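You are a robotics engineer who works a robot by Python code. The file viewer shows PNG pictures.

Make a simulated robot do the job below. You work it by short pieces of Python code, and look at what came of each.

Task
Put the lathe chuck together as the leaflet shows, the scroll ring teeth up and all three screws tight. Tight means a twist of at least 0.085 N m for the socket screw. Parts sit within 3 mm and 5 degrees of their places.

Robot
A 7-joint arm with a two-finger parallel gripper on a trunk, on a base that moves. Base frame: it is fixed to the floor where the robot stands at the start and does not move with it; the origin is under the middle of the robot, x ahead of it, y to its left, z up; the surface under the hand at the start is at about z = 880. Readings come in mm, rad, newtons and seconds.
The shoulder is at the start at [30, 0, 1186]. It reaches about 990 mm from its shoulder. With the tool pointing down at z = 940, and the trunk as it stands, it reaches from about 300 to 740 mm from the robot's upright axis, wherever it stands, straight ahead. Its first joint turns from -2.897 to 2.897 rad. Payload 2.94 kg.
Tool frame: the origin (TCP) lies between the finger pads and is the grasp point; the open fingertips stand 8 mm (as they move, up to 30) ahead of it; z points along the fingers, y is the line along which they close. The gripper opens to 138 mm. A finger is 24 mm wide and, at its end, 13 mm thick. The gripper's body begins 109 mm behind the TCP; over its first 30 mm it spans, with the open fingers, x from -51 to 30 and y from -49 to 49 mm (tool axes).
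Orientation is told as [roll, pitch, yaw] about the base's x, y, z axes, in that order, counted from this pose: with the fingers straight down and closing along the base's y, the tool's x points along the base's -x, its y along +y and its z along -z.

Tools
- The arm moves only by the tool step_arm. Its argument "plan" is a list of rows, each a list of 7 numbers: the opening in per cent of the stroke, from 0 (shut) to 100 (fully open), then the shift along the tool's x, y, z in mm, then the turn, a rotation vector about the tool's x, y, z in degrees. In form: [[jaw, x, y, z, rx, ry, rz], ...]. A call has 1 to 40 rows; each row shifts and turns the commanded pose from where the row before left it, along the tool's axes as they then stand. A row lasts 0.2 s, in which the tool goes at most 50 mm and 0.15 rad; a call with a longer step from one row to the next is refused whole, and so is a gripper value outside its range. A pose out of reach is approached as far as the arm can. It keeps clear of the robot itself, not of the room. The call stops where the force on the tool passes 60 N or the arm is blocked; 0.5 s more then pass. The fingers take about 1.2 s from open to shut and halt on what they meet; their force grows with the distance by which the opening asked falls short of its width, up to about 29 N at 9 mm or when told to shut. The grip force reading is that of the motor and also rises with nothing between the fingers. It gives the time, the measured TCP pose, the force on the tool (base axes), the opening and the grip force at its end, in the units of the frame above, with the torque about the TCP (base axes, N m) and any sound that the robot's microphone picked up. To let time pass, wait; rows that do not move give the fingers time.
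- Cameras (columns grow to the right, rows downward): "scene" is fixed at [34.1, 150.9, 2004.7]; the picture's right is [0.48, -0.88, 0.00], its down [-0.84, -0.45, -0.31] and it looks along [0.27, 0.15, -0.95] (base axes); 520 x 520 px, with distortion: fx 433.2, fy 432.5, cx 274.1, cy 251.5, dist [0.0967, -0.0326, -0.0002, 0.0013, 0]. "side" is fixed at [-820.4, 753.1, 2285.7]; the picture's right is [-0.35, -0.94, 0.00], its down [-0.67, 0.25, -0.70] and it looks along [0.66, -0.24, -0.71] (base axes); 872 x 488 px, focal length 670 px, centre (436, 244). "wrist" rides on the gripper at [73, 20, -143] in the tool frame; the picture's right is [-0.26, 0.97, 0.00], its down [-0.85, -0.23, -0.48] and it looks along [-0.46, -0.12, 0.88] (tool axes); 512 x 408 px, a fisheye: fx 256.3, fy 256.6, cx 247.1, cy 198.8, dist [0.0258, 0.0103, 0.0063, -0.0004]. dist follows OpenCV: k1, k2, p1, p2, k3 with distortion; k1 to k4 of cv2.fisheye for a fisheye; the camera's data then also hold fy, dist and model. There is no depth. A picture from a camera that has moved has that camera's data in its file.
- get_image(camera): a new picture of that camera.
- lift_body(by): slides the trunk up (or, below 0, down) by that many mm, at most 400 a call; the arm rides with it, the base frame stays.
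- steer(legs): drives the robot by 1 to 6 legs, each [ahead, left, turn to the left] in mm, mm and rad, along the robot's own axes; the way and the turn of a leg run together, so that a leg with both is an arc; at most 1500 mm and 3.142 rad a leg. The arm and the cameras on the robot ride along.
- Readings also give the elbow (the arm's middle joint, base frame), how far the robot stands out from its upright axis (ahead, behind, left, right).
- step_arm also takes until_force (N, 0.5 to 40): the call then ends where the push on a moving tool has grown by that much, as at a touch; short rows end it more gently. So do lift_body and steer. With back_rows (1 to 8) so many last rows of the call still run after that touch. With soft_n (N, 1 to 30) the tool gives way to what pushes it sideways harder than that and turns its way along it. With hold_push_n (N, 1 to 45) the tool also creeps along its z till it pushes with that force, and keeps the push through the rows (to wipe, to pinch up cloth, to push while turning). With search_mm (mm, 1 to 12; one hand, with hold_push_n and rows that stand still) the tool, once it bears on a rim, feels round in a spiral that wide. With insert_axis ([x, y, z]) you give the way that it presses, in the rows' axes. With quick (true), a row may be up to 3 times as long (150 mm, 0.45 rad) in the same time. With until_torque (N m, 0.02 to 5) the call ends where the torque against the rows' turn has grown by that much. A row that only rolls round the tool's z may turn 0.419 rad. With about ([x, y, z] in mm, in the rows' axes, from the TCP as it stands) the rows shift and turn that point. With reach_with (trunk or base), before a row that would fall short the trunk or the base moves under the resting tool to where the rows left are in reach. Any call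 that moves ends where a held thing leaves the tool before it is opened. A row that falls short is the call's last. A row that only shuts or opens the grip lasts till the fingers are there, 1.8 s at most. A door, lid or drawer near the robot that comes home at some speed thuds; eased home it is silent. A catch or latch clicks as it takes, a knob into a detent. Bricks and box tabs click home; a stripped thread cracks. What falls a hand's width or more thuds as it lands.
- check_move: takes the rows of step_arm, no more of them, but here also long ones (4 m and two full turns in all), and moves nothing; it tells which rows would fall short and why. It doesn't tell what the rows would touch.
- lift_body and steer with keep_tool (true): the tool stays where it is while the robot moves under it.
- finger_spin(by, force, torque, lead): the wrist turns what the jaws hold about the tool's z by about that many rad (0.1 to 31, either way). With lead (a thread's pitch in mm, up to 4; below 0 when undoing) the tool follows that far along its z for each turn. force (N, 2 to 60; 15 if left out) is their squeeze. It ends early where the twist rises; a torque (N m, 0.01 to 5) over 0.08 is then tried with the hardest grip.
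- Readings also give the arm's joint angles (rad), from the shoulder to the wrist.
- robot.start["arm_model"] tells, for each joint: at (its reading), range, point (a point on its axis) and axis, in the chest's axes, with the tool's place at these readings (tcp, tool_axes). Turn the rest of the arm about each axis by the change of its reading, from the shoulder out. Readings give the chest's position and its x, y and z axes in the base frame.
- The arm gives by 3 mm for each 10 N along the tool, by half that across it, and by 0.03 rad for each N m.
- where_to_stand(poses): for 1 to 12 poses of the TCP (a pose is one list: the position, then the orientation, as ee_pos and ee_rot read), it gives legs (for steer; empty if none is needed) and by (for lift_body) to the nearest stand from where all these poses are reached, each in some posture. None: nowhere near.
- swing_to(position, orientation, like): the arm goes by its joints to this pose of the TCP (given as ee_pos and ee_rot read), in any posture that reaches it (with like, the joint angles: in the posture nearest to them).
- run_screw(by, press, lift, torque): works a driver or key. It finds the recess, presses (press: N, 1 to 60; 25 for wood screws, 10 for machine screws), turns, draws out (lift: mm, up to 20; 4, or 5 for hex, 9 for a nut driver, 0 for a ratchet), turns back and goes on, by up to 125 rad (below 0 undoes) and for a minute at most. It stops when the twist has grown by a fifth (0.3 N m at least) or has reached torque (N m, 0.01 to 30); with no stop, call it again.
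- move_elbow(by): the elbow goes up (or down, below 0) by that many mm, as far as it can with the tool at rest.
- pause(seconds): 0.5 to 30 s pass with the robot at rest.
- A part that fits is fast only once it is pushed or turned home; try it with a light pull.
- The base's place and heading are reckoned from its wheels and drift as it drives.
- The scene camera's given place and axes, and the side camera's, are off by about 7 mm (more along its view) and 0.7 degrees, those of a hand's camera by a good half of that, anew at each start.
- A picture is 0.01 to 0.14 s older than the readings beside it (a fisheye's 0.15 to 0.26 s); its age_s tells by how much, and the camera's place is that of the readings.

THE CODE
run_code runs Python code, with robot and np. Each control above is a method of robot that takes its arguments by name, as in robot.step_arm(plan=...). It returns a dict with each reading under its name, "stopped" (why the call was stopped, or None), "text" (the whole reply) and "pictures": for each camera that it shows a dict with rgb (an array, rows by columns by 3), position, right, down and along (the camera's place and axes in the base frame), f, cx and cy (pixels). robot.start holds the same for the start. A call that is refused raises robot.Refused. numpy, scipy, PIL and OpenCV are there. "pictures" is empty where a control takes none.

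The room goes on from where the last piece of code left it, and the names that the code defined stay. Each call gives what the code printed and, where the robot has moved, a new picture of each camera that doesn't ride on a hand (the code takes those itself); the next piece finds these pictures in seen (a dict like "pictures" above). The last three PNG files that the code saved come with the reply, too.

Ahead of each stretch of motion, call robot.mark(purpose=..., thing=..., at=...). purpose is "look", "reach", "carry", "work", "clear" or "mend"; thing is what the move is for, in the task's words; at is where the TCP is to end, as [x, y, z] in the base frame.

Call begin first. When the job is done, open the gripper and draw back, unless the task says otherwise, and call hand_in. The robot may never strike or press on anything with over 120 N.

Request:
begin()

```text
The code runs in /workdir/runs/start0.
time_s: 0.0
ee_pos: [332.1, 121.5, 1245.5]
ee_rot: [0.002, -0.001, 0.0]
wrist_force: [0.5, 0.1, 0.6]
wrist_torque: [0.04, 0.01, 0.01]
width: 137.8
grasp_force: 0.0
joint angles: [-0.553, -0.166, -0.148, 1.915, -0.024, 1.391, 0.41]
elbow: [9.1, -17.8, 1545.6]
trunk travel left (down, up): [-406.0, 48.0]
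robot x, y, heading: [-2.8, 0.5, -0.004]
stands out: [383.0, 283.0, 283.0, 283.0]
chest position: [-0.7, -0.2, 1186.0]
chest axes: [[1.0, 0.0, 0.0], [0.0, 1.0, 0.0], [0.0, 0.0, 1.0]]
at 0 s; pictures: scene, side
```

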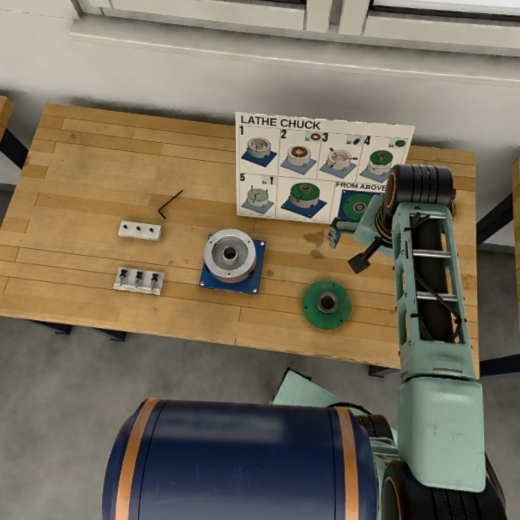

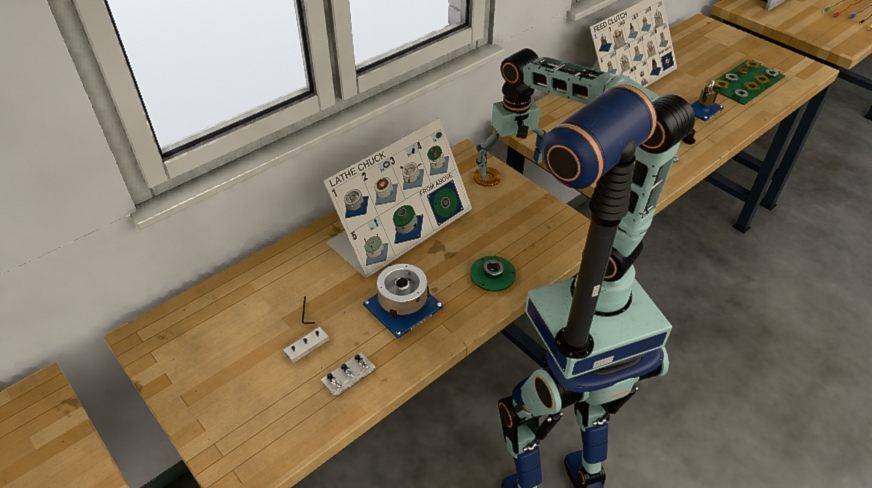

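```python
import cv2, json
from PIL import Image
print(robot.start.keys())
print(robot.start['arm_model'])
print(robot.start['text'])
for k,v in robot.start['pictures'].items():
    print(k,{a:b for a,b in v.items() if a!='rgb'})
def save(a,name): Image.fromarray(a).save(name)
def crop(p,x0,y0,x1,y1,s,name):
    a=p['rgb'] if isinstance(p,dict) else p
    save(cv2.resize(np.ascontiguousarray(a[y0:y1,x0:x1]),None,fx=s,fy=s,interpolation=cv2.INTER_CUBIC),name)
P=robot.start['pictures']
crop(P['scene'],225,100,425,240,6,'a.png')
crop(P['side'],310,110,510,290,5,'b.png')
r=robot.get_image(camera='wrist'); print(r.keys()); w=r['pictures']['wrist']; print({a:b for a,b in w.items() if a!='rgb'})
crop(w,0,0,512,408,2,'c.png')
```

```text
dict_keys(['stopped', 'text', 'time_s', 'ee_pos', 'ee_rot', 'wrist_force', 'wrist_torque', 'width', 'grasp_force', 'joint angles', 'elbow', 'trunk travel left (down, up)', 'robot x, y, heading', 'stands out', 'chest position', 'chest axes', 'pictures', 'arm_model'])
{'at': [-0.55309, -0.16581, -0.14765, 1.91445, -0.02478, 1.39085, 0.41103], 'range': [[-2.86234, 2.86234], [-1.46608, 2.05949], [-2.56563, 2.56563], [0.03491, 2.56563], [-2.86234, 2.86234], [-2.00713, 2.00713], [-3.00197, 3.00197]], 'point': [[30.0, 0.0, -140.0], [30.0, 0.0, 0.0], [14.8, -9.4, 106.5], [10.5, -18.0, 360.6], [117.4, 27.8, 374.3], [332.0, 121.6, 331.7], [332.0, 121.6, 261.7]], 'axis': [[0.0, 0.0, -1.0], [-0.5254, 0.8509, 0.0], [-0.1404, -0.0867, 0.9863], [-0.3961, 0.9179, 0.0243], [0.9016, 0.3939, -0.1787], [-0.4003, 0.9164, -0.0001], [0.0003, 0.0, -1.0]], 'slides': [False, False, False, False, False, False, False], 'tcp': [332.1, 121.6, 59.7], 'tool_axes': [[-1.0, -0.0009, -0.0003], [-0.0009, 1.0, 0.0], [0.0003, 0.0, -1.0]]}
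time_s: 0.0
ee_pos: [332.1, 121.5, 1245.5]
ee_rot: [0.002, -0.001, 0.0]
wrist_force: [0.5, 0.1, 0.6]
wrist_torque: [0.04, 0.01, 0.01]
width: 137.8
grasp_force: 0.0
joint angles: [-0.553, -0.166, -0.148, 1.915, -0.024, 1.391, 0.41]
elbow: [9.1, -17.8, 1545.6]
trunk travel left (down, up): [-406.0, 48.0]
robot x, y, heading: [-2.8, 0.5, -0.004]
stands out: [383.0, 283.0, 283.0, 283.0]
chest position: [-0.7, -0.2, 1186.0]
chest axes: [[1.0, 0.0, 0.0], [0.0, 1.0, 0.0], [0.0, 0.0, 1.0]]
scene {'position': array([  34.1,  150.9, 2004.7]), 'right': array([ 0.4764, -0.8792,  0.    ]), 'down': array([-0.8357, -0.4528, -0.3109]), 'along': array([ 0.2734,  0.1481, -0.9504]), 'f': 433.2, 'cx': 274.1, 'cy': 251.5, 'fy': 432.5, 'dist': array([ 0.0967, -0.0326, -0.0002,  0.0013,  0.    ]), 'model': 'radial', 'age_s': 0.066}
wrist {'position': array([ 258.8,  140.9, 1387.1]), 'right': array([0.2606, 0.9655, 0.0019]), 'down': array([ 0.8488, -0.2301,  0.476 ]), 'along': array([ 0.46  , -0.1224, -0.8794]), 'f': 256.3, 'cx': 247.1, 'cy': 198.8, 'fy': 256.6, 'dist': array([ 0.0258,  0.0103,  0.0063, -0.0004]), 'model': 'fisheye', 'age_s': 0.256}
side {'position': array([-820.4,  753.1, 2285.7]), 'right': array([-0.3469, -0.9379,  0.    ]), 'down': array([-0.6669,  0.2467, -0.7032]), 'along': array([ 0.6595, -0.2439, -0.711 ]), 'f': 670.4, 'cx': 436.0, 'cy': 244.0, 'age_s': 0.065}
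dict_keys(['stopped', 'text', 'taken', 'pictures'])
{'position': array([ 258.8,  140.9, 1387.1]), 'right': array([0.2606, 0.9655, 0.0019]), 'down': array([ 0.8488, -0.2301,  0.476 ]), 'along': array([ 0.46  , -0.1224, -0.8794]), 'f': 256.3, 'cx': 247.1, 'cy': 198.8, 'fy': 256.6, 'dist': array([ 0.0258,  0.0103,  0.0063, -0.0004]), 'model': 'fisheye', 'age_s': 0.256}
at 0 s; pictures: a.png, b.png, c.png
```

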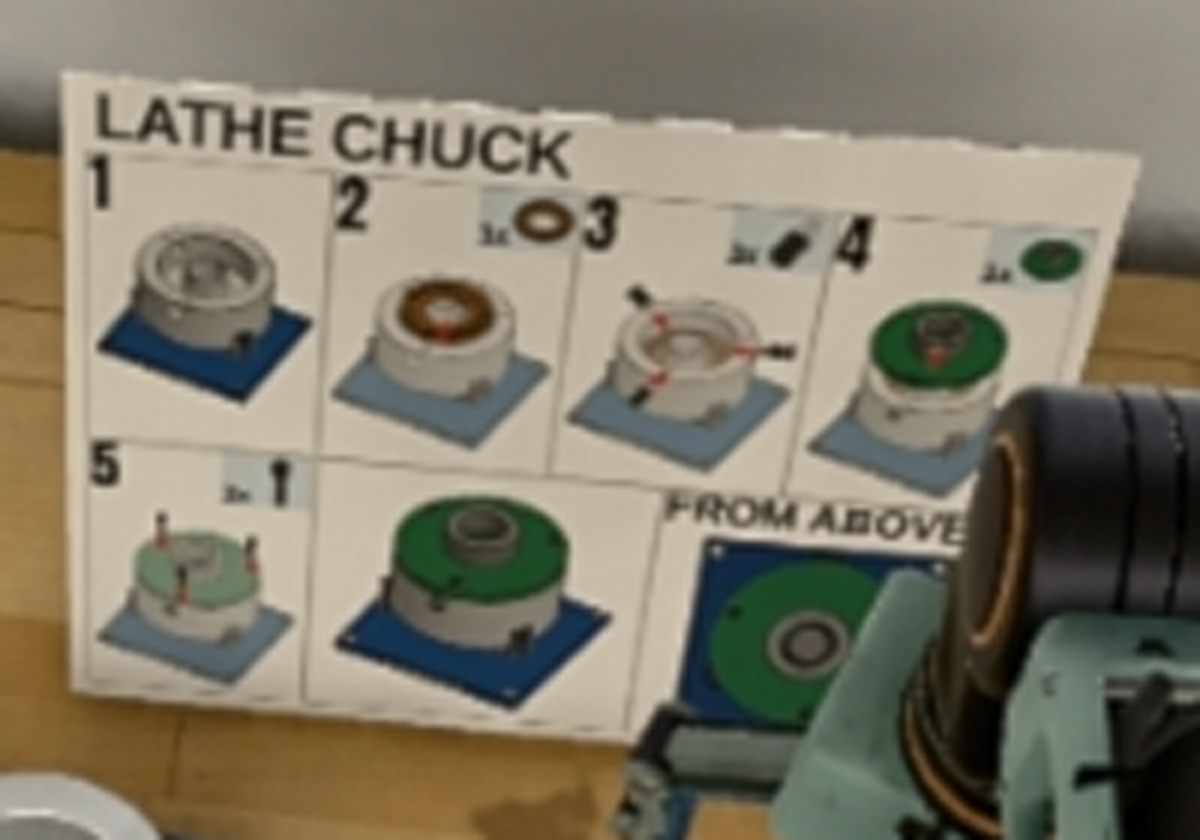

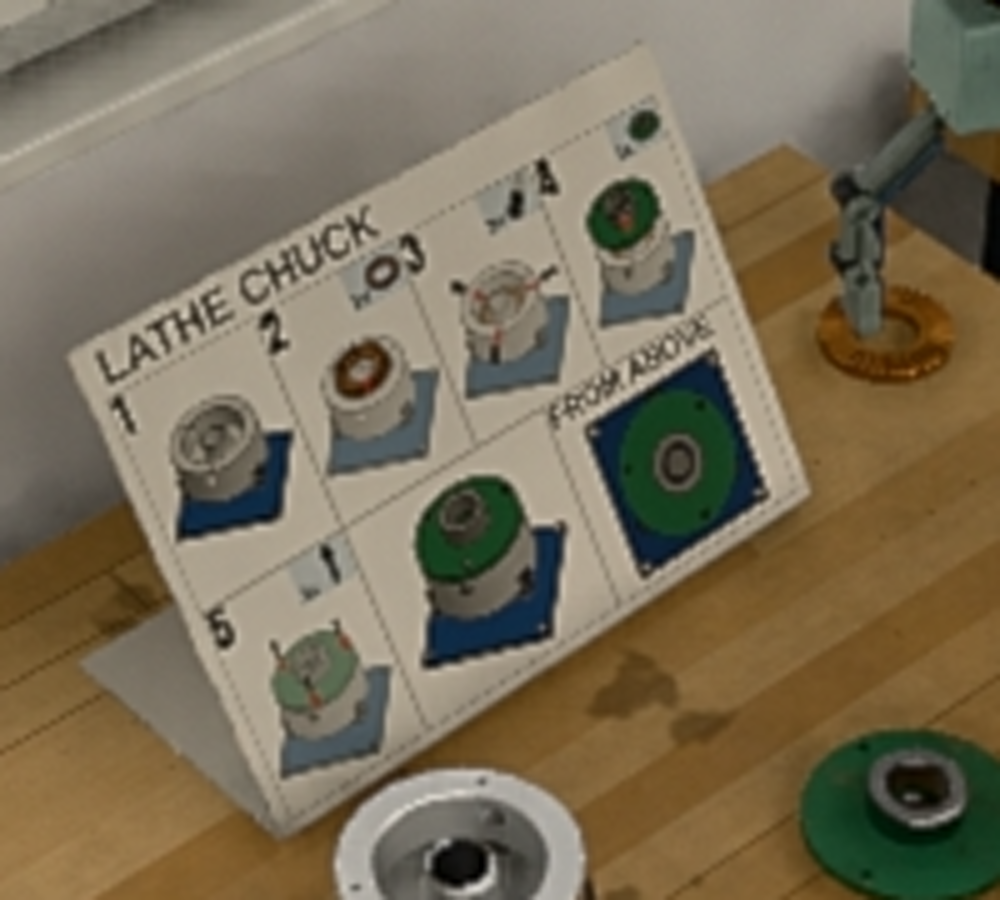

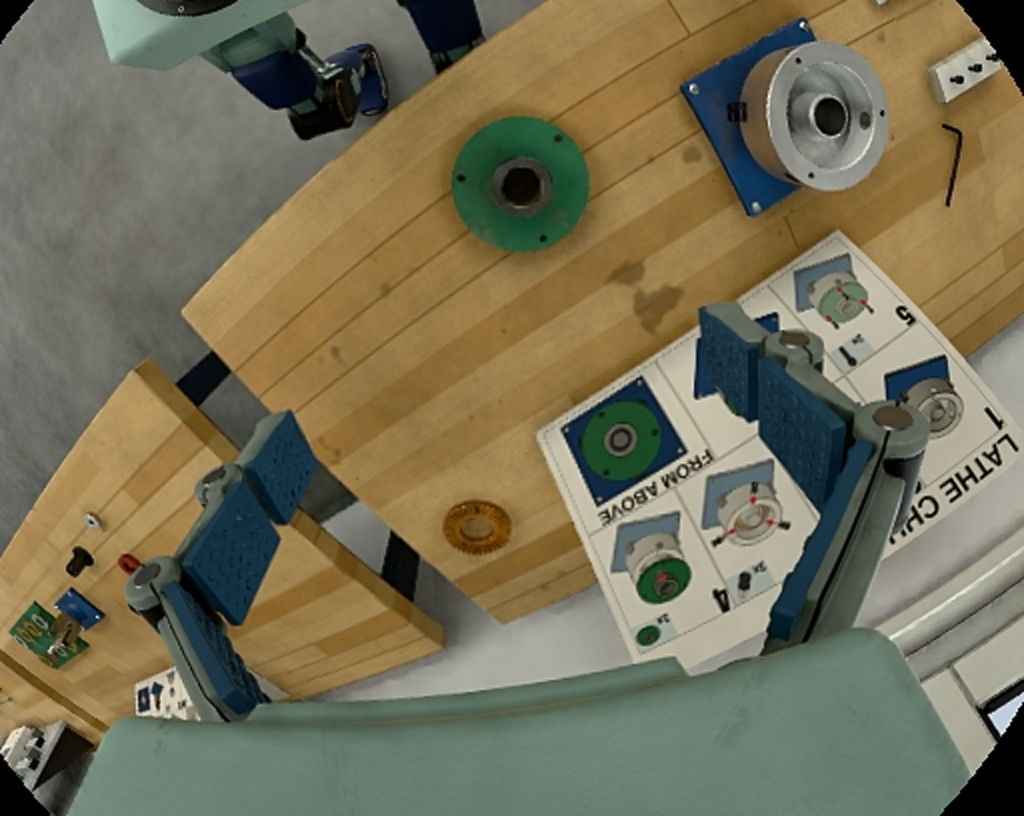

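```python
W0=w
crop(P['scene'],100,175,280,305,7,'a.png')
crop(P['side'],270,250,450,405,7,'b.png')
crop(w,330,0,512,130,7,'c.png')
```

```text
at 0 s; pictures: a.png, b.png, c.png
```

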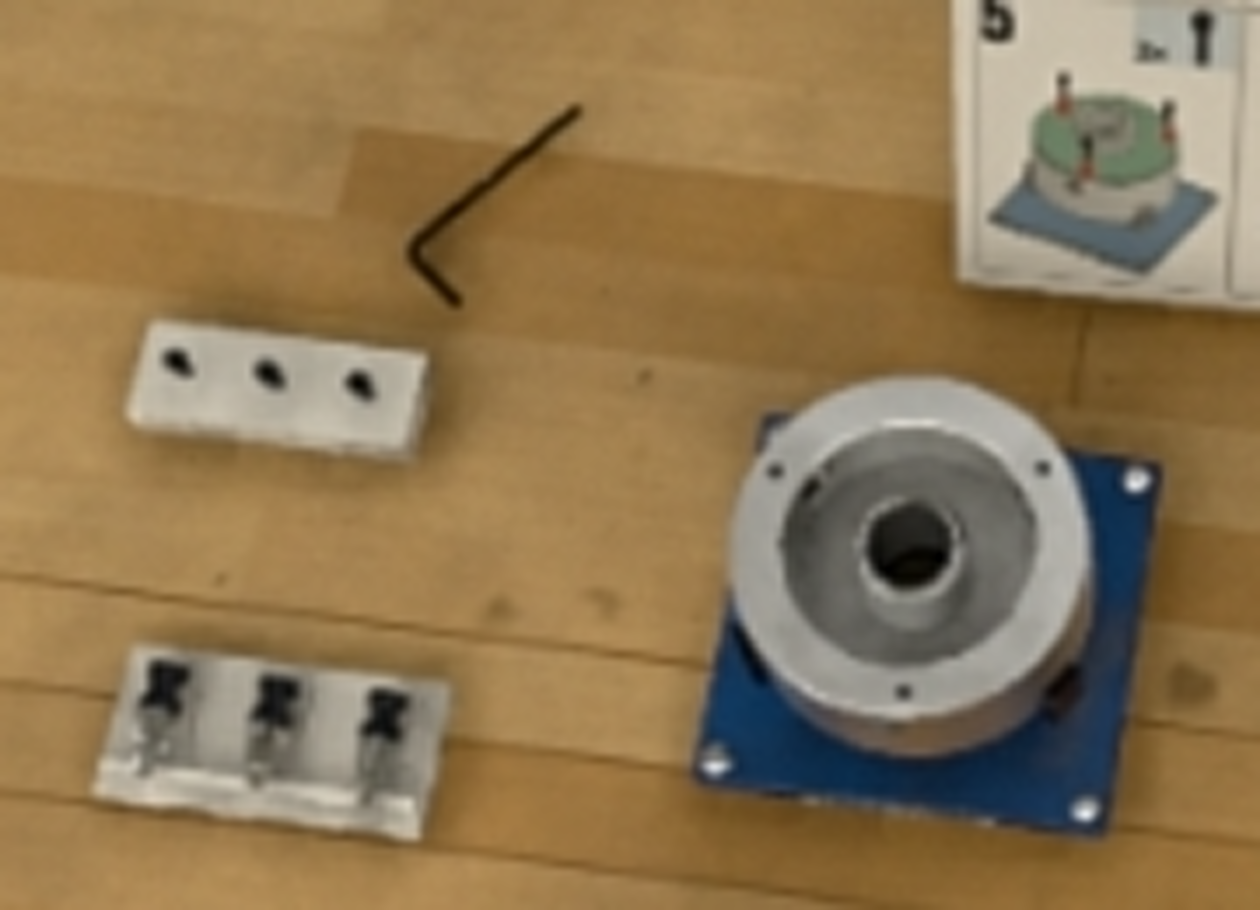

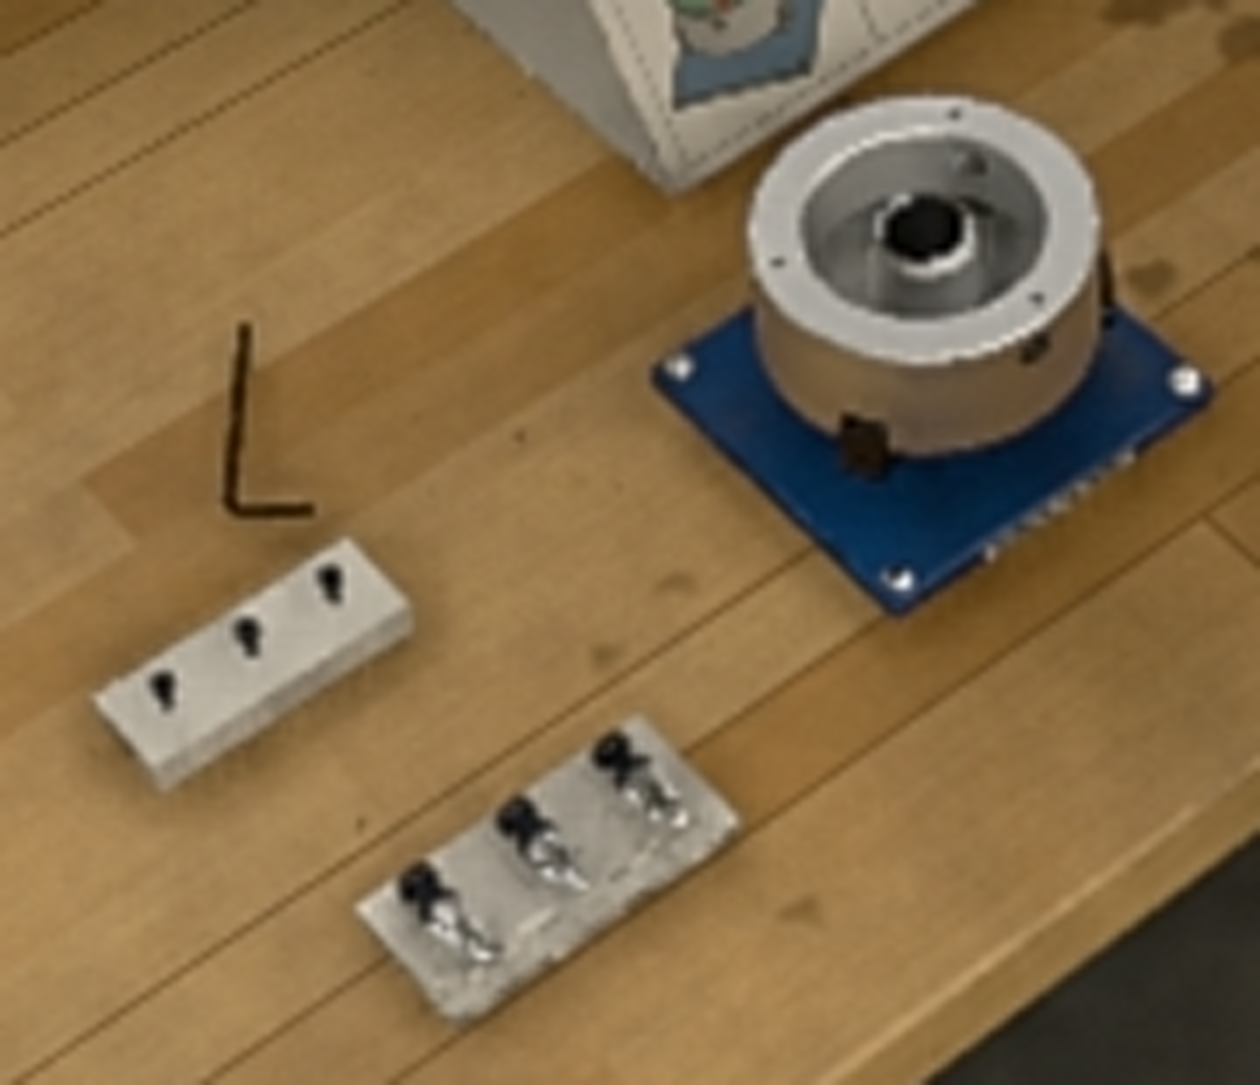

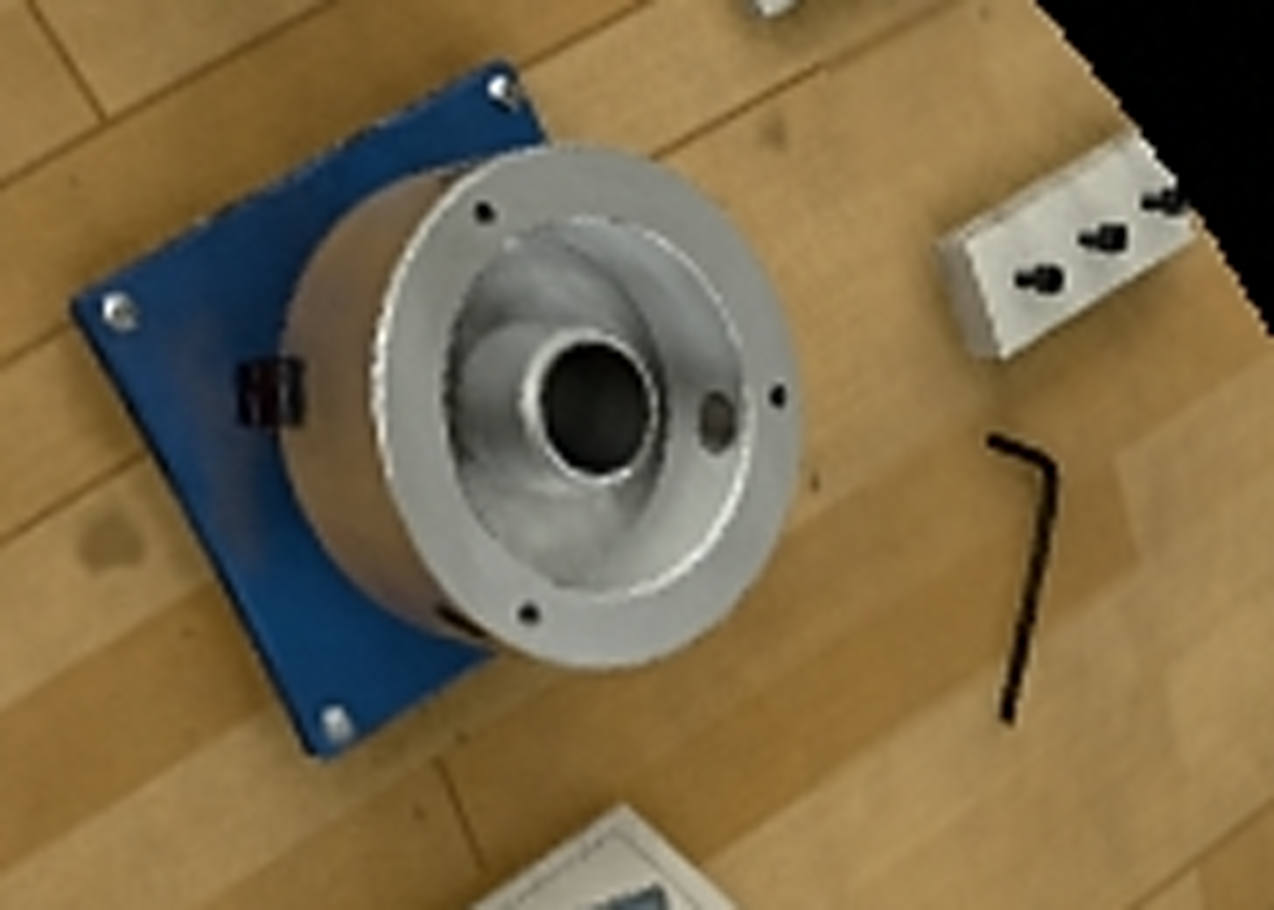

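```python
from scipy.spatial.transform import Rotation as Rot
from scipy.optimize import least_squares
np.set_printoptions(precision=2,suppress=True,linewidth=160)
def camR(c):
    M=np.array([c['right'],c['down'],c['along']],float).T
    u,s,vt=np.linalg.svd(M); return u@vt
def proj(c,X):
    X=np.atleast_2d(np.array(X,float)); q=(X-c['position'])@camR(c)
    f=c['f']; fy=c.get('fy',f); m=c.get('model')
    if m=='fisheye':
        r=np.hypot(q[:,0],q[:,1]); th=np.arctan2(r,q[:,2]); k=c['dist']
        td=th*(1+k[0]*th**2+k[1]*th**4+k[2]*th**6+k[3]*th**8)
        x=td*q[:,0]/np.maximum(r,1e-9); y=td*q[:,1]/np.maximum(r,1e-9)
    else:
        x=q[:,0]/q[:,2]; y=q[:,1]/q[:,2]
        if m=='radial':
            k1,k2,p1,p2,k3=c['dist']; r2=x*x+y*y; g=1+k1*r2+k2*r2**2+k3*r2**3
            x,y=x*g+2*p1*x*y+p2*(r2+2*x*x), y*g+p1*(r2+2*y*y)+2*p2*x*y
    return np.c_[x*f+c['cx'],y*fy+c['cy']]
def ray(c,uv):
    f=c['f']; fy=c.get('fy',f); m=c.get('model')
    x=(uv[0]-c['cx'])/f; y=(uv[1]-c['cy'])/fy
    if m=='fisheye':
        td=np.hypot(x,y); th=td; k=c['dist']
        for i in range(40): th=td/(1+k[0]*th**2+k[1]*th**4+k[2]*th**6+k[3]*th**8)
        d=np.array([np.sin(th)*x/max(td,1e-9),np.sin(th)*y/max(td,1e-9),np.cos(th)])
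    else:
        if m=='radial':
            x,y=cv2.undistortPoints(np.array([[[x,y]]],float),np.eye(3),np.array(c['dist'],float))[0,0]
        d=np.array([x,y,1.]); d/=np.linalg.norm(d)
    return camR(c)@d
def onz(c,uv,z):
    d=ray(c,uv); return c['position']+d*(z-c['position'][2])/d[2]
def tri(obs):
    A=np.zeros((3,3)); b=np.zeros(3)
    for c,uv in obs:
        d=ray(c,uv); M=np.eye(3)-np.outer(d,d); A+=M; b+=M@c['position']
    X=np.linalg.solve(A,b)
    s=least_squares(lambda X:np.concatenate([proj(c,X)[0]-uv for c,uv in obs]),X)
    return s.x,s.fun
def uc(x0,y0,s): return lambda u,v: np.array([x0+(u+.5)/s-.5,y0+(v+.5)/s-.5])
S0=P['scene']; D0=P['side']
a=uc(100,175,7); b=uc(270,250,7); c=uc(330,0,7)
pts={'hN':[(S0,a(904,691)),(D0,b(1037,297)),(W0,c(484,212))],
'hL':[(S0,a(775,470)),(D0,b(778,261)),(W0,c(778,396))],
'hR':[(S0,a(1043,467)),(D0,b(955,114)),(W0,c(529,612))],
'bNL':[(S0,a(715,763)),(D0,b(899,578)),(W0,c(505,90))],
'bNR':[(S0,a(1085,808)),(D0,b(1186,381)),(W0,c(119,311))],
'bFR':[(S0,a(1135,479)),(W0,c(336,722))],
'keyL':[(S0,a(579,109)),(D0,b(244,325)),(W0,c(1007,720))],
'keyS':[(S0,a(459,303)),(D0,b(313,510)),(W0,c(989,439))],
's1':[(S0,a(358,381)),(D0,b(330,577)),(W0,c(1047,278))],
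's2':[(S0,a(267,371)),(D0,b(247,631)),(W0,c(1112,238))],
's3':[(S0,a(176,359)),(D0,b(163,685))],
'p1':[(S0,a(386,712)),(D0,b(617,758))],
'p2':[(S0,a(276,699)),(D0,b(522,821))],
'p3':[(S0,a(167,686)),(D0,b(424,888))],
'ring':[(D0,uc(310,110,5)(886,333)),(W0,uc(0,0,2)(477,527))],
'cover':[(S0,np.array([328,301.])),(D0,uc(310,110,5)(917,786)),(W0,uc(0,0,2)(522,186))],
}
for k,v in pts.items(): print(k,*tri(v))
for nm,uv in dict(bl=(72,690),br=(630,745),tl=(62,72),tr=(1140,158)).items(): print(nm,onz(S0,uc(225,100,6)(*uv),880))
e=uc(310,110,5); g=uc(225,100,6)
print(tri([(S0,g(62,72)),(D0,e(68,352))]),tri([(S0,g(1140,158)),(D0,e(642,42))]),tri([(S0,g(72,690)),(D0,e(280,836))]), tri([(W0,uc(0,0,2)(537,434)),(D0,e(810,495))]))
print('table',onz(S0,(0,316),880),onz(S0,(399,367),880),onz(S0,(476,152),880),onz(S0,(46,104),880),onz(W0,(91,157),880))
crop(W0,200,235,280,295,12,'a.png')
crop(W0,260,105,512,335,5,'b.png')
crop(W0,215,50,305,135,10,'c.png')
```

```text
hN [235.39 398.34 981.1 ] [-4.17 -6.33  5.16  1.3  -1.74 -0.17]
hL [285.34 481.5  980.03] [-4.18 -6.52  5.19  1.37 -1.93 -0.35]
hR [332.04 397.03 980.25] [-4.04 -6.4   5.15  1.41 -1.78 -0.37]
bNL [195.44 467.98 893.35] [-4.05 -6.69  5.07  1.51 -1.88 -0.24]
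bNR [246.44 335.52 892.69] [-3.68 -6.41  5.06  1.62 -1.58 -0.24]
bFR [355.94 359.45 941.88] [ 0.85 -4.11 -1.35 -2.61]
keyL [408.32 666.3  879.62] [-4.18 -7.11  5.34  2.15 -2.34 -0.5 ]
keyS [311.81 662.16 877.75] [-4.12 -6.65  5.27  2.08 -1.97 -0.05]
s1 [258.4  665.46 905.37] [-4.15 -6.49  5.09  1.78 -2.07 -0.08]
s2 [245.64 699.16 904.59] [-4.28 -6.66  5.13  1.77 -2.26 -0.11]
s3 [238.23 733.63 890.38] [-1.85 -6.38  5.13  3.51]
p1 [156.41 586.24 883.82] [-2.24 -6.39  5.6   3.03]
p2 [141.33 625.32 884.73] [-2.23 -6.53  5.61  3.13]
p3 [126.65 664.76 883.78] [-2.23 -6.66  5.62  3.22]
ring [730.59  -6.67 859.88] [1.87 1.69 1.47 1.53]
cover [304.55 152.3  911.55] [-4.1  -5.39  5.27  1.59 -1.45  0.5 ]
bl [403.42 470.77 880.  ]
br [502.73 229.18 880.  ]
tl [692.69 642.55 880.  ]
tr [900.12 147.36 880.  ]
(array([ 562.35,  546.71, 1125.02]), array([-1.37, -6.18,  5.51,  5.17])) (array([ 721.89,  157.31, 1126.63]), array([-1.64, -5.47,  6.03,  4.36])) (array([421.  , 488.54, 869.88]), array([-2.04, -6.38,  5.67,  3.54])) (array([591.26, 107.31, 872.6 ]), array([1.14, 0.93, 1.56, 1.12]))
table [-123.99  854.04  880.  ] [239.66 -89.71 880.  ] [899.72 -40.78 880.  ] [ 440.48 1143.19  880.  ] [ 322.4  -251.44  880.  ]
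at 0 s; pictures: a.png, b.png, c.png
```

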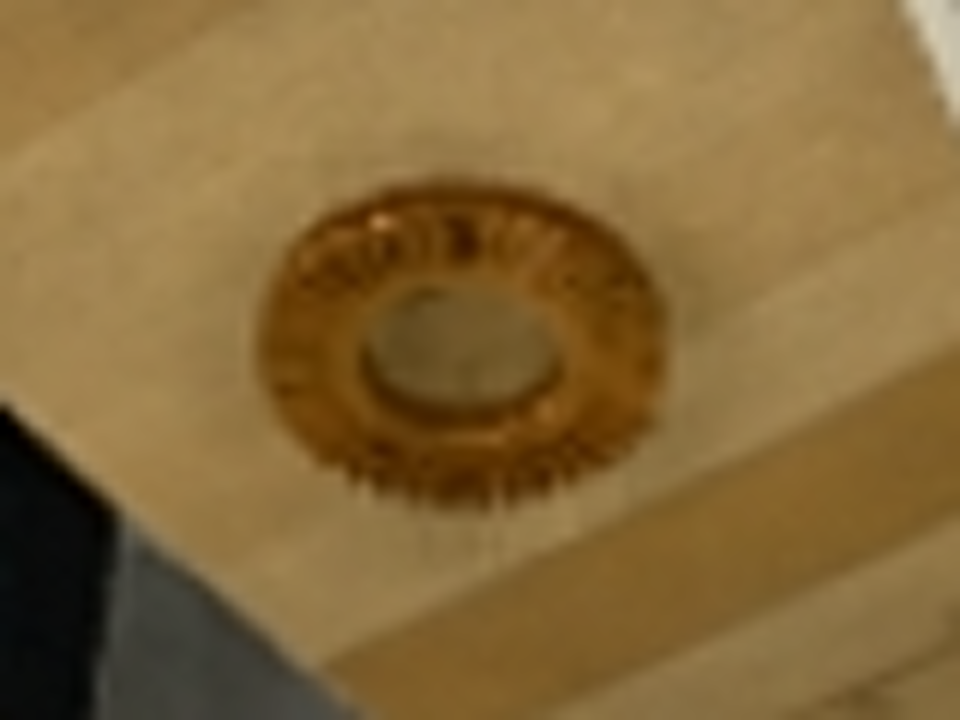

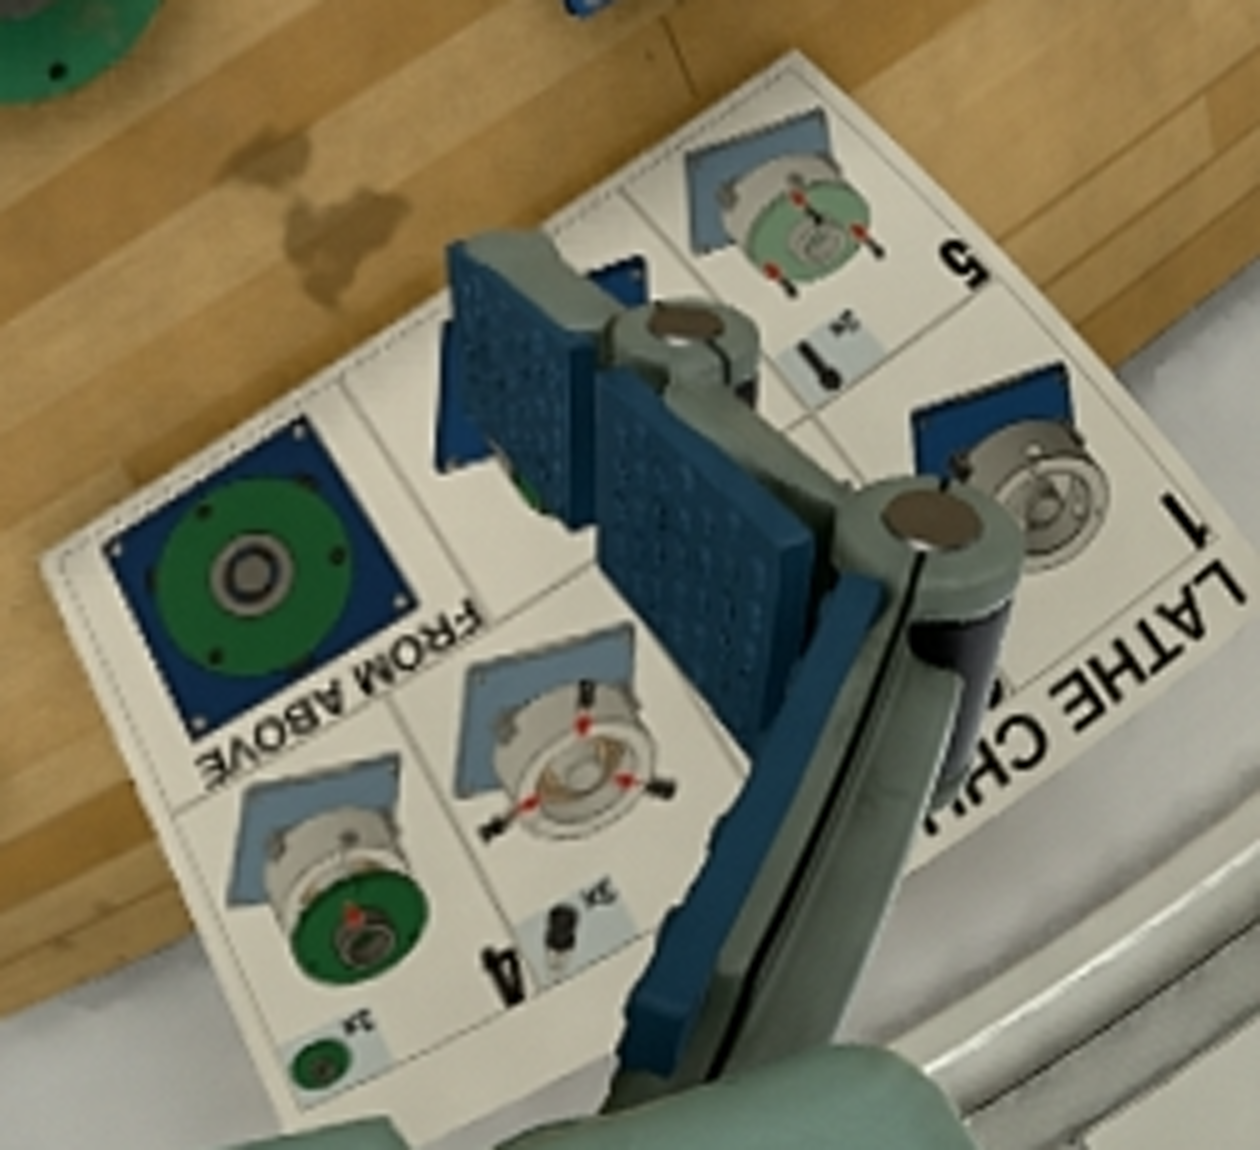

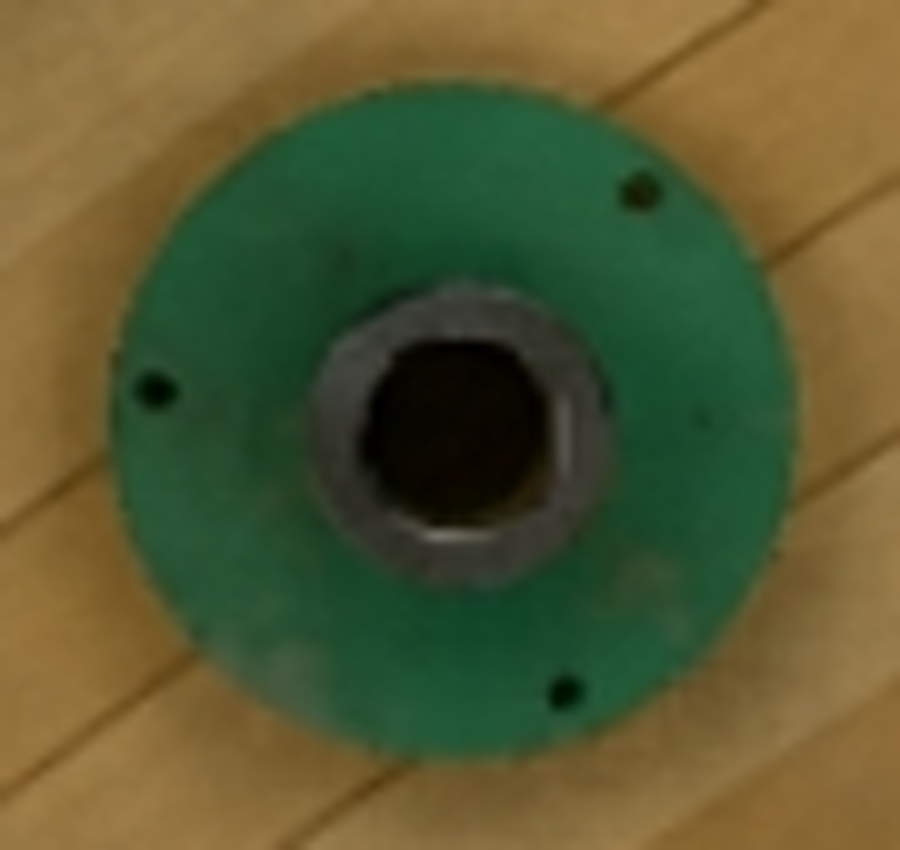

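```python
print({k:robot.start[k] for k in ['ee_pos','ee_rot','joint angles','wrist_force','wrist_torque','width']})
print(repr(W0['position'].tolist()),W0['right'].tolist())
def adj(c,p):
    d=dict(c); R=camR(c)@Rot.from_rotvec(p[3:6]).as_matrix()
    d['position']=c['position']+camR(c)@p[:3]; d['right'],d['down'],d['along']=R.T; return d
pts['ltl']=[(S0,g(62,72)),(D0,e(68,352))]; pts['ltr']=[(S0,g(1140,158)),(D0,e(642,42))]
pts['lbl']=[(S0,g(72,690)),(D0,e(280,836)),(W0,c(625,802))]; pts['lbr']=[(W0,uc(260,105,5)(40,560)),(D0,e(810,495))]
names=list(pts); cams=[S0,D0,W0]
def ci(cc): return [i for i,x in enumerate(cams) if x is cc][0]
def res(x):
    cs=[adj(cams[i],x[6*i:6*i+6]) for i in range(3)]; X=x[18:].reshape(-1,3); r=[]
    for n,Xi in zip(names,X):
        for cc,uv in pts[n]: r+=list((proj(cs[ci(cc)],Xi)[0]-uv)/0.35)
        if n.startswith('key'): r.append((Xi[2]-881.5)/2)
    for i,k in enumerate([1,1,.55]): r+=list(x[6*i:6*i+3]/(np.array([4,4,7])*k))+list(x[6*i+3:6*i+6]/(0.008*k))
    return np.array(r)
x0=np.r_[np.zeros(18),np.concatenate([tri(pts[n])[0] for n in names])]
s=least_squares(res,x0,x_scale='jac'); print(s.cost); print(s.x[:18].reshape(3,6)*[1,1,1,57.3,57.3,57.3])
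X0=dict(zip(names,s.x[18:].reshape(-1,3)))
for n in names: print(n,X0[n])
Sc,Dc,Wc=[adj(cams[i],s.x[6*i:6*i+6]) for i in range(3)]
rr=uc(200,235,12)
print('ring',onz(Wc,rr(255,345),886),onz(Wc,rr(668,345),886),onz(Wc,rr(360,350),888),onz(Wc,rr(565,350),888))
print('body',[onz(Sc,a(*q),X0['hN'][2]) for q in [(729,545),(1089,545),(780,545),(1038,545)]])
print('pelvis corner',tri([(Sc,np.array([289,368.])),(Dc,np.array([528,291.])),(Wc,uc(0,0,2)(112,62))]))
print('table',onz(Sc,(0,316),880),onz(Sc,(399,367),880),onz(Wc,(91,157),880))
d2r=np.pi/180
for nm,p in dict(ring=[710,0,895,0,0,0],p3=[130,665,910,0,0,21*d2r],s3=[235,735,925,0,0,60*d2r],key=[360,670,910,0,0,60*d2r]).items():
    print(nm,robot.where_to_stand(poses=[p])['text'])
```

```text
{'ee_pos': [332.1, 121.5, 1245.5], 'ee_rot': [0.002, -0.001, 0.0], 'joint angles': [-0.553, -0.166, -0.148, 1.915, -0.024, 1.391, 0.41], 'wrist_force': [0.5, 0.1, 0.6], 'wrist_torque': [0.04, 0.01, 0.01], 'width': 137.8}
[258.8, 140.9, 1387.1] [0.2606, 0.9655, 0.0019]
15.481661016798524
[[-4.68 -1.77 -4.71  0.77 -0.33  0.1 ]
 [ 0.81  0.05  2.35 -0.17  0.37  0.04]
 [-1.02  0.22  2.5   0.16 -0.   -0.11]]
hN [235.45 399.95 979.46]
hL [285.34 483.25 979.24]
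hR [332.39 398.66 978.85]
bNL [195.08 469.49 893.04]
bNR [246.45 336.99 891.57]
bFR [372.21 385.96 887.77]
keyL [407.3  667.27 882.51]
keyS [310.71 663.01 880.64]
s1 [257.51 666.62 907.49]
s2 [244.62 700.21 907.14]
s3 [231.8  733.58 907.24]
p1 [152.49 588.59 895.63]
p2 [137.22 627.22 897.27]
p3 [122.36 666.18 897.06]
ring [701.49  -2.42 881.98]
cover [304.75 153.91 910.92]
ltl [ 552.56  548.21 1143.66]
ltr [ 715.57  163.18 1139.15]
lbl [414.17 491.36 884.4 ]
lbr [581.15 102.95 877.21]
ring [686.68 -45.86 886.  ] [709.5   41.47 886.  ] [691.97 -23.28 888.  ] [703.25  19.9  888.  ]
body [array([252.98, 482.87, 979.46]), array([314.24, 369.32, 979.46]), array([261.64, 466.82, 979.46]), array([305.55, 385.43, 979.46])]
pelvis corner (array([ 132.68,   24.19, 1090.36]), array([ 69.48,  19.6 ,  46.27, -38.91,  63.23, -28.2 ]))
table [-117.63  879.07  880.  ] [248.6  -73.08 880.  ] [ 322.4  -251.06  880.  ]
ring legs: [[225.0, 150.0, 0.0], [0.0, 0.0, 0.524]]
by: -300.0
p3 legs: [[-75.0, 150.0, 0.0]]
by: 0.0
s3 legs: [[-75.0, 300.0, 0.0]]
by: 0.0
key legs: [[-75.0, 300.0, 0.0]]
by: 0.0
at 0 s; pictures: scene, side
```

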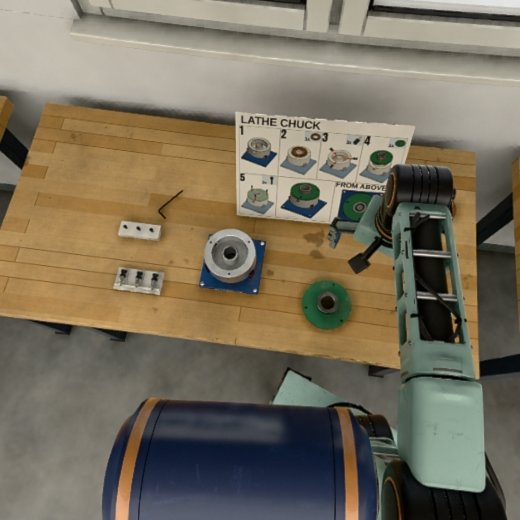

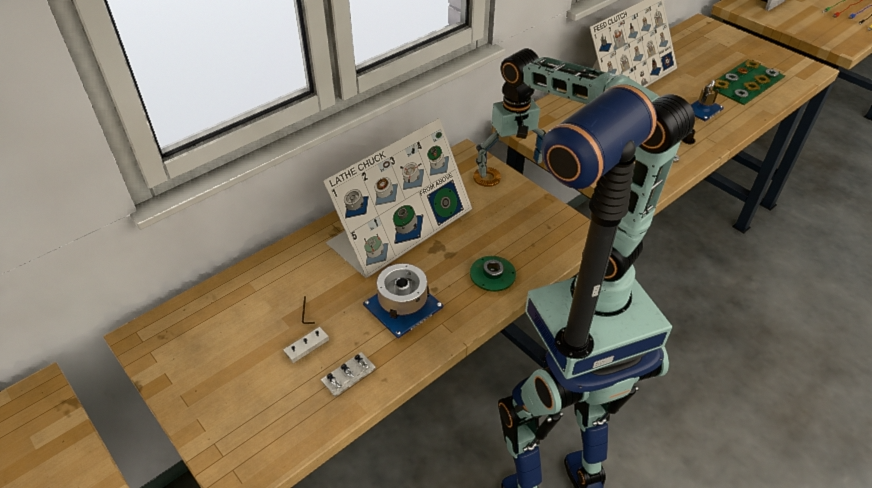

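```python
R0=np.diag([-1.,1,-1])
def Rof(rpy): return Rot.from_euler('xyz',rpy).as_matrix()@R0
def Ryaw(deg): return Rof([0,0,deg*d2r])
def rpy(R): return Rot.from_matrix(R@R0).as_euler('xyz')
ST=dict(robot.start); JAW=100.
def pose(): return np.array(ST['ee_pos'],float),Rof(ST['ee_rot'])
def upd(r,show=True):
    global ST
    ST={**ST,**r}
    if show:
        print('pos',r['ee_pos'],'rpy',np.array(r['ee_rot'])/d2r,'F',r['wrist_force'],'T',r['wrist_torque'],'w',r['width'],'g',r['grasp_force'],'stop',r['stopped'])
        known=('time_s','ee_pos','ee_rot','wrist_force:','wrist_torque:','width','grasp_force','elbow','trunk travel','robot x','stands out','chest')
        for l in r['text'].split('\n'):
            if not l.startswith(known): print('   ',l)
    return r
def rows_from(poses,jaws,p=None,R=None):
    if p is None: p,R=pose()
    rows=[]
    for (q,Q),j in zip(poses,jaws):
        rows.append([float(j),*map(float,R.T@(q-p)),*map(float,Rot.from_matrix(R.T@Q).as_rotvec()/d2r)]); p,R=q,Q
    return rows
def path(wps,R1=None,jaw=None,v=42,w=0.13,rad=40,rot_span=(0,1),jaw_span=(0,0.7),dyaw=None,nmin=1):
    """flowing path through position waypoints with rounded corners"""
    p,R=pose(); R1=R if R1 is None else R1; jaw=JAW if jaw is None else jaw
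    Q=[p]+[np.array(x,float) for x in wps]; D=[p]
    for i in range(1,len(Q)-1):
        l0=np.linalg.norm(Q[i]-Q[i-1]); l1=np.linalg.norm(Q[i+1]-Q[i])
        A=Q[i]+(Q[i-1]-Q[i])*min(rad/l0,.5); B=Q[i]+(Q[i+1]-Q[i])*min(rad/l1,.5)
        D+=[(1-t)**2*A+2*t*(1-t)*Q[i]+t*t*B for t in np.linspace(0,1,12)]
    D=np.array(D+[Q[-1]]); L=np.r_[0,np.cumsum(np.linalg.norm(np.diff(D,axis=0),axis=1)+1e-9)]
    Z=Rot.from_rotvec([0,0,(dyaw or 0)*d2r]).as_matrix(); rv=Rot.from_matrix((Z@R).T@R1).as_rotvec()
    for n in range(nmin,41):
        t=np.arange(1,n+1)/n; vel=np.minimum(1,np.minimum(np.arange(n)+.7,n-np.arange(n)-.3)/2.5); s=np.cumsum(vel)/vel.sum()
        ps=np.c_[[np.interp(s*L[-1],L,D[:,k]) for k in range(3)]].T
        sr=np.clip((s-rot_span[0])/(rot_span[1]-rot_span[0]),0,1)
        Rs=[Rot.from_rotvec([0,0,(dyaw or 0)*d2r*u]).as_matrix()@R@Rot.from_rotvec(rv*u).as_matrix() for u in sr]
        js=[jaw if u>=jaw_span[0] else JAW for u in s]
        rows=rows_from(list(zip(ps,Rs)),js); A=np.array(rows)
        if np.linalg.norm(A[:,1:4],axis=1).max()<=v and np.linalg.norm(A[:,4:],axis=1).max()*d2r<=w: break
    return rows
def run(rows,show=True,**k):
    global JAW
    r=robot.step_arm(plan=rows,**k); JAW=rows[-1][0]; return upd(r,show)
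SH={}
def shot(name):
    c=robot.get_image(camera='wrist')['pictures']['wrist']; c=dict(c); c['tcp'],c['R']=pose(); c['w']=ST['width']; c['q']=ST['joint angles']; SH[name]=c; return c
W0=dict(W0); W0['tcp'],W0['R']=pose(); W0['w']=ST['width']; SH['start']=W0
rows=path([[640,5,1080],[698,-2,985],[698,-2,905]],Ryaw(0),80)
print(len(rows),robot.check_move(plan=rows)['text'])
print(W0['R'].T@(W0['position']-W0['tcp']),(W0['R'].T@camR(W0)).T.round(4).tolist())
print('boss',tri([(Sc,a(909,545)),(Dc,b(924,230)),(Wc,c(597,408))]))
```

```text
16 every row is in reach
[  73.16   19.68 -141.63] [[-0.2606, 0.9654, 0.0003], [-0.8493, -0.2291, -0.4756], [-0.4591, -0.1242, 0.8796]]
boss (array([284.57, 427.39, 975.41]), array([-0.06, -0.03, -0.2 , -0.2 , -0.18, -0.12]))
at 0 s; pictures: scene, side
```

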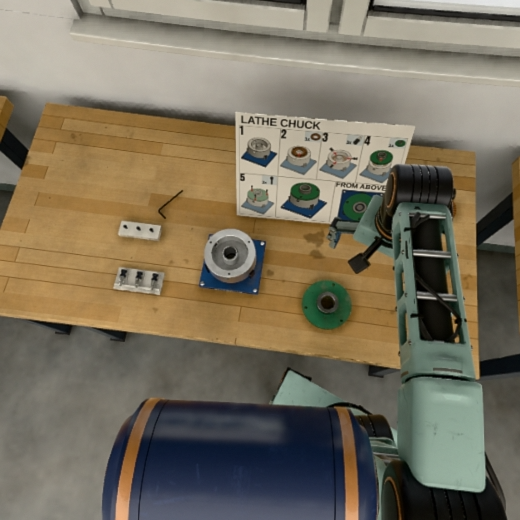

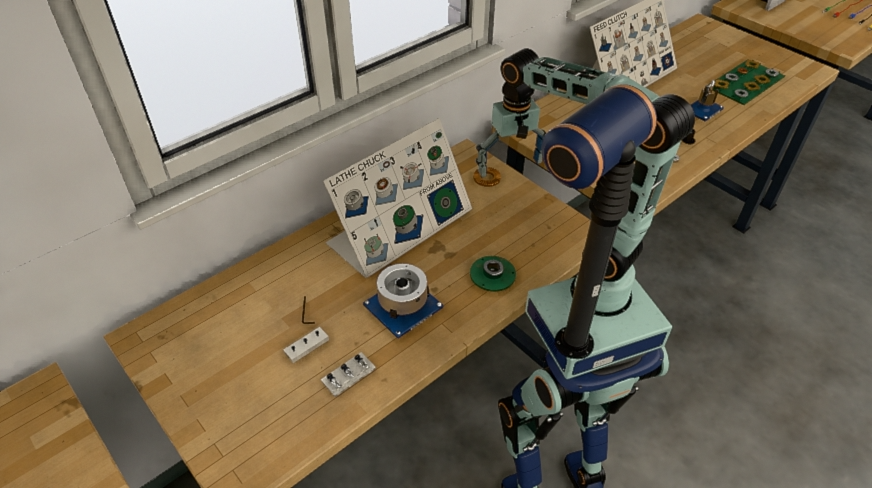

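```python
robot.mark(purpose='reach',thing='scroll ring',at=[698,-2,905])
run(path([[670,0,1070],[698,-2,965]],Ryaw(0),80,rad=60))
w1=shot('ring1'); crop(w1,0,0,512,408,2.5,'a.png')
print(w1['R'].T@(w1['position']-w1['tcp']),(w1['R'].T@camR(w1)).T.round(4).tolist())
print(ST['text'])
```

```text
pos [697.5, -0.9, 964.9] rpy [0.11 0.   0.  ] F [-0.4, -0.4, -0.4] T [-0.02, -0.02, -0.03] w 109.7 g 0.1 stop None
    joint angles: [-0.093, 1.063, -0.222, 0.895, 0.208, 1.204, -0.094]
    joints allow a turn about the tool's z of: [3.316, -3.142]
[  73.2    18.78 -141.36] [[-0.2613, 0.9652, 0.0032], [-0.8496, -0.2284, -0.4753], [-0.4581, -0.1269, 0.8798]]
time_s: 3.5
ee_pos: [697.5, -0.9, 964.9]
ee_rot: [0.002, 0.0, 0.0]
wrist_force: [-0.4, -0.4, -0.4]
wrist_torque: [-0.02, -0.02, -0.03]
width: 109.7
grasp_force: 0.1
joint angles: [-0.093, 1.063, -0.222, 0.895, 0.208, 1.204, -0.094]
elbow: [359.1, 21.6, 1330.9]
joints allow a turn about the tool's z of: [3.316, -3.142]
trunk travel left (down, up): [-406.0, 48.0]
robot x, y, heading: [-2.8, 0.5, -0.004]
stands out: [749.0, 283.0, 283.0, 283.0]
chest position: [-0.8, -0.2, 1186.0]
chest axes: [[1.0, 0.0, 0.0001], [0.0, 1.0, 0.0], [-0.0001, 0.0, 1.0]]
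at 4 s; pictures: scene, side, a.png
```

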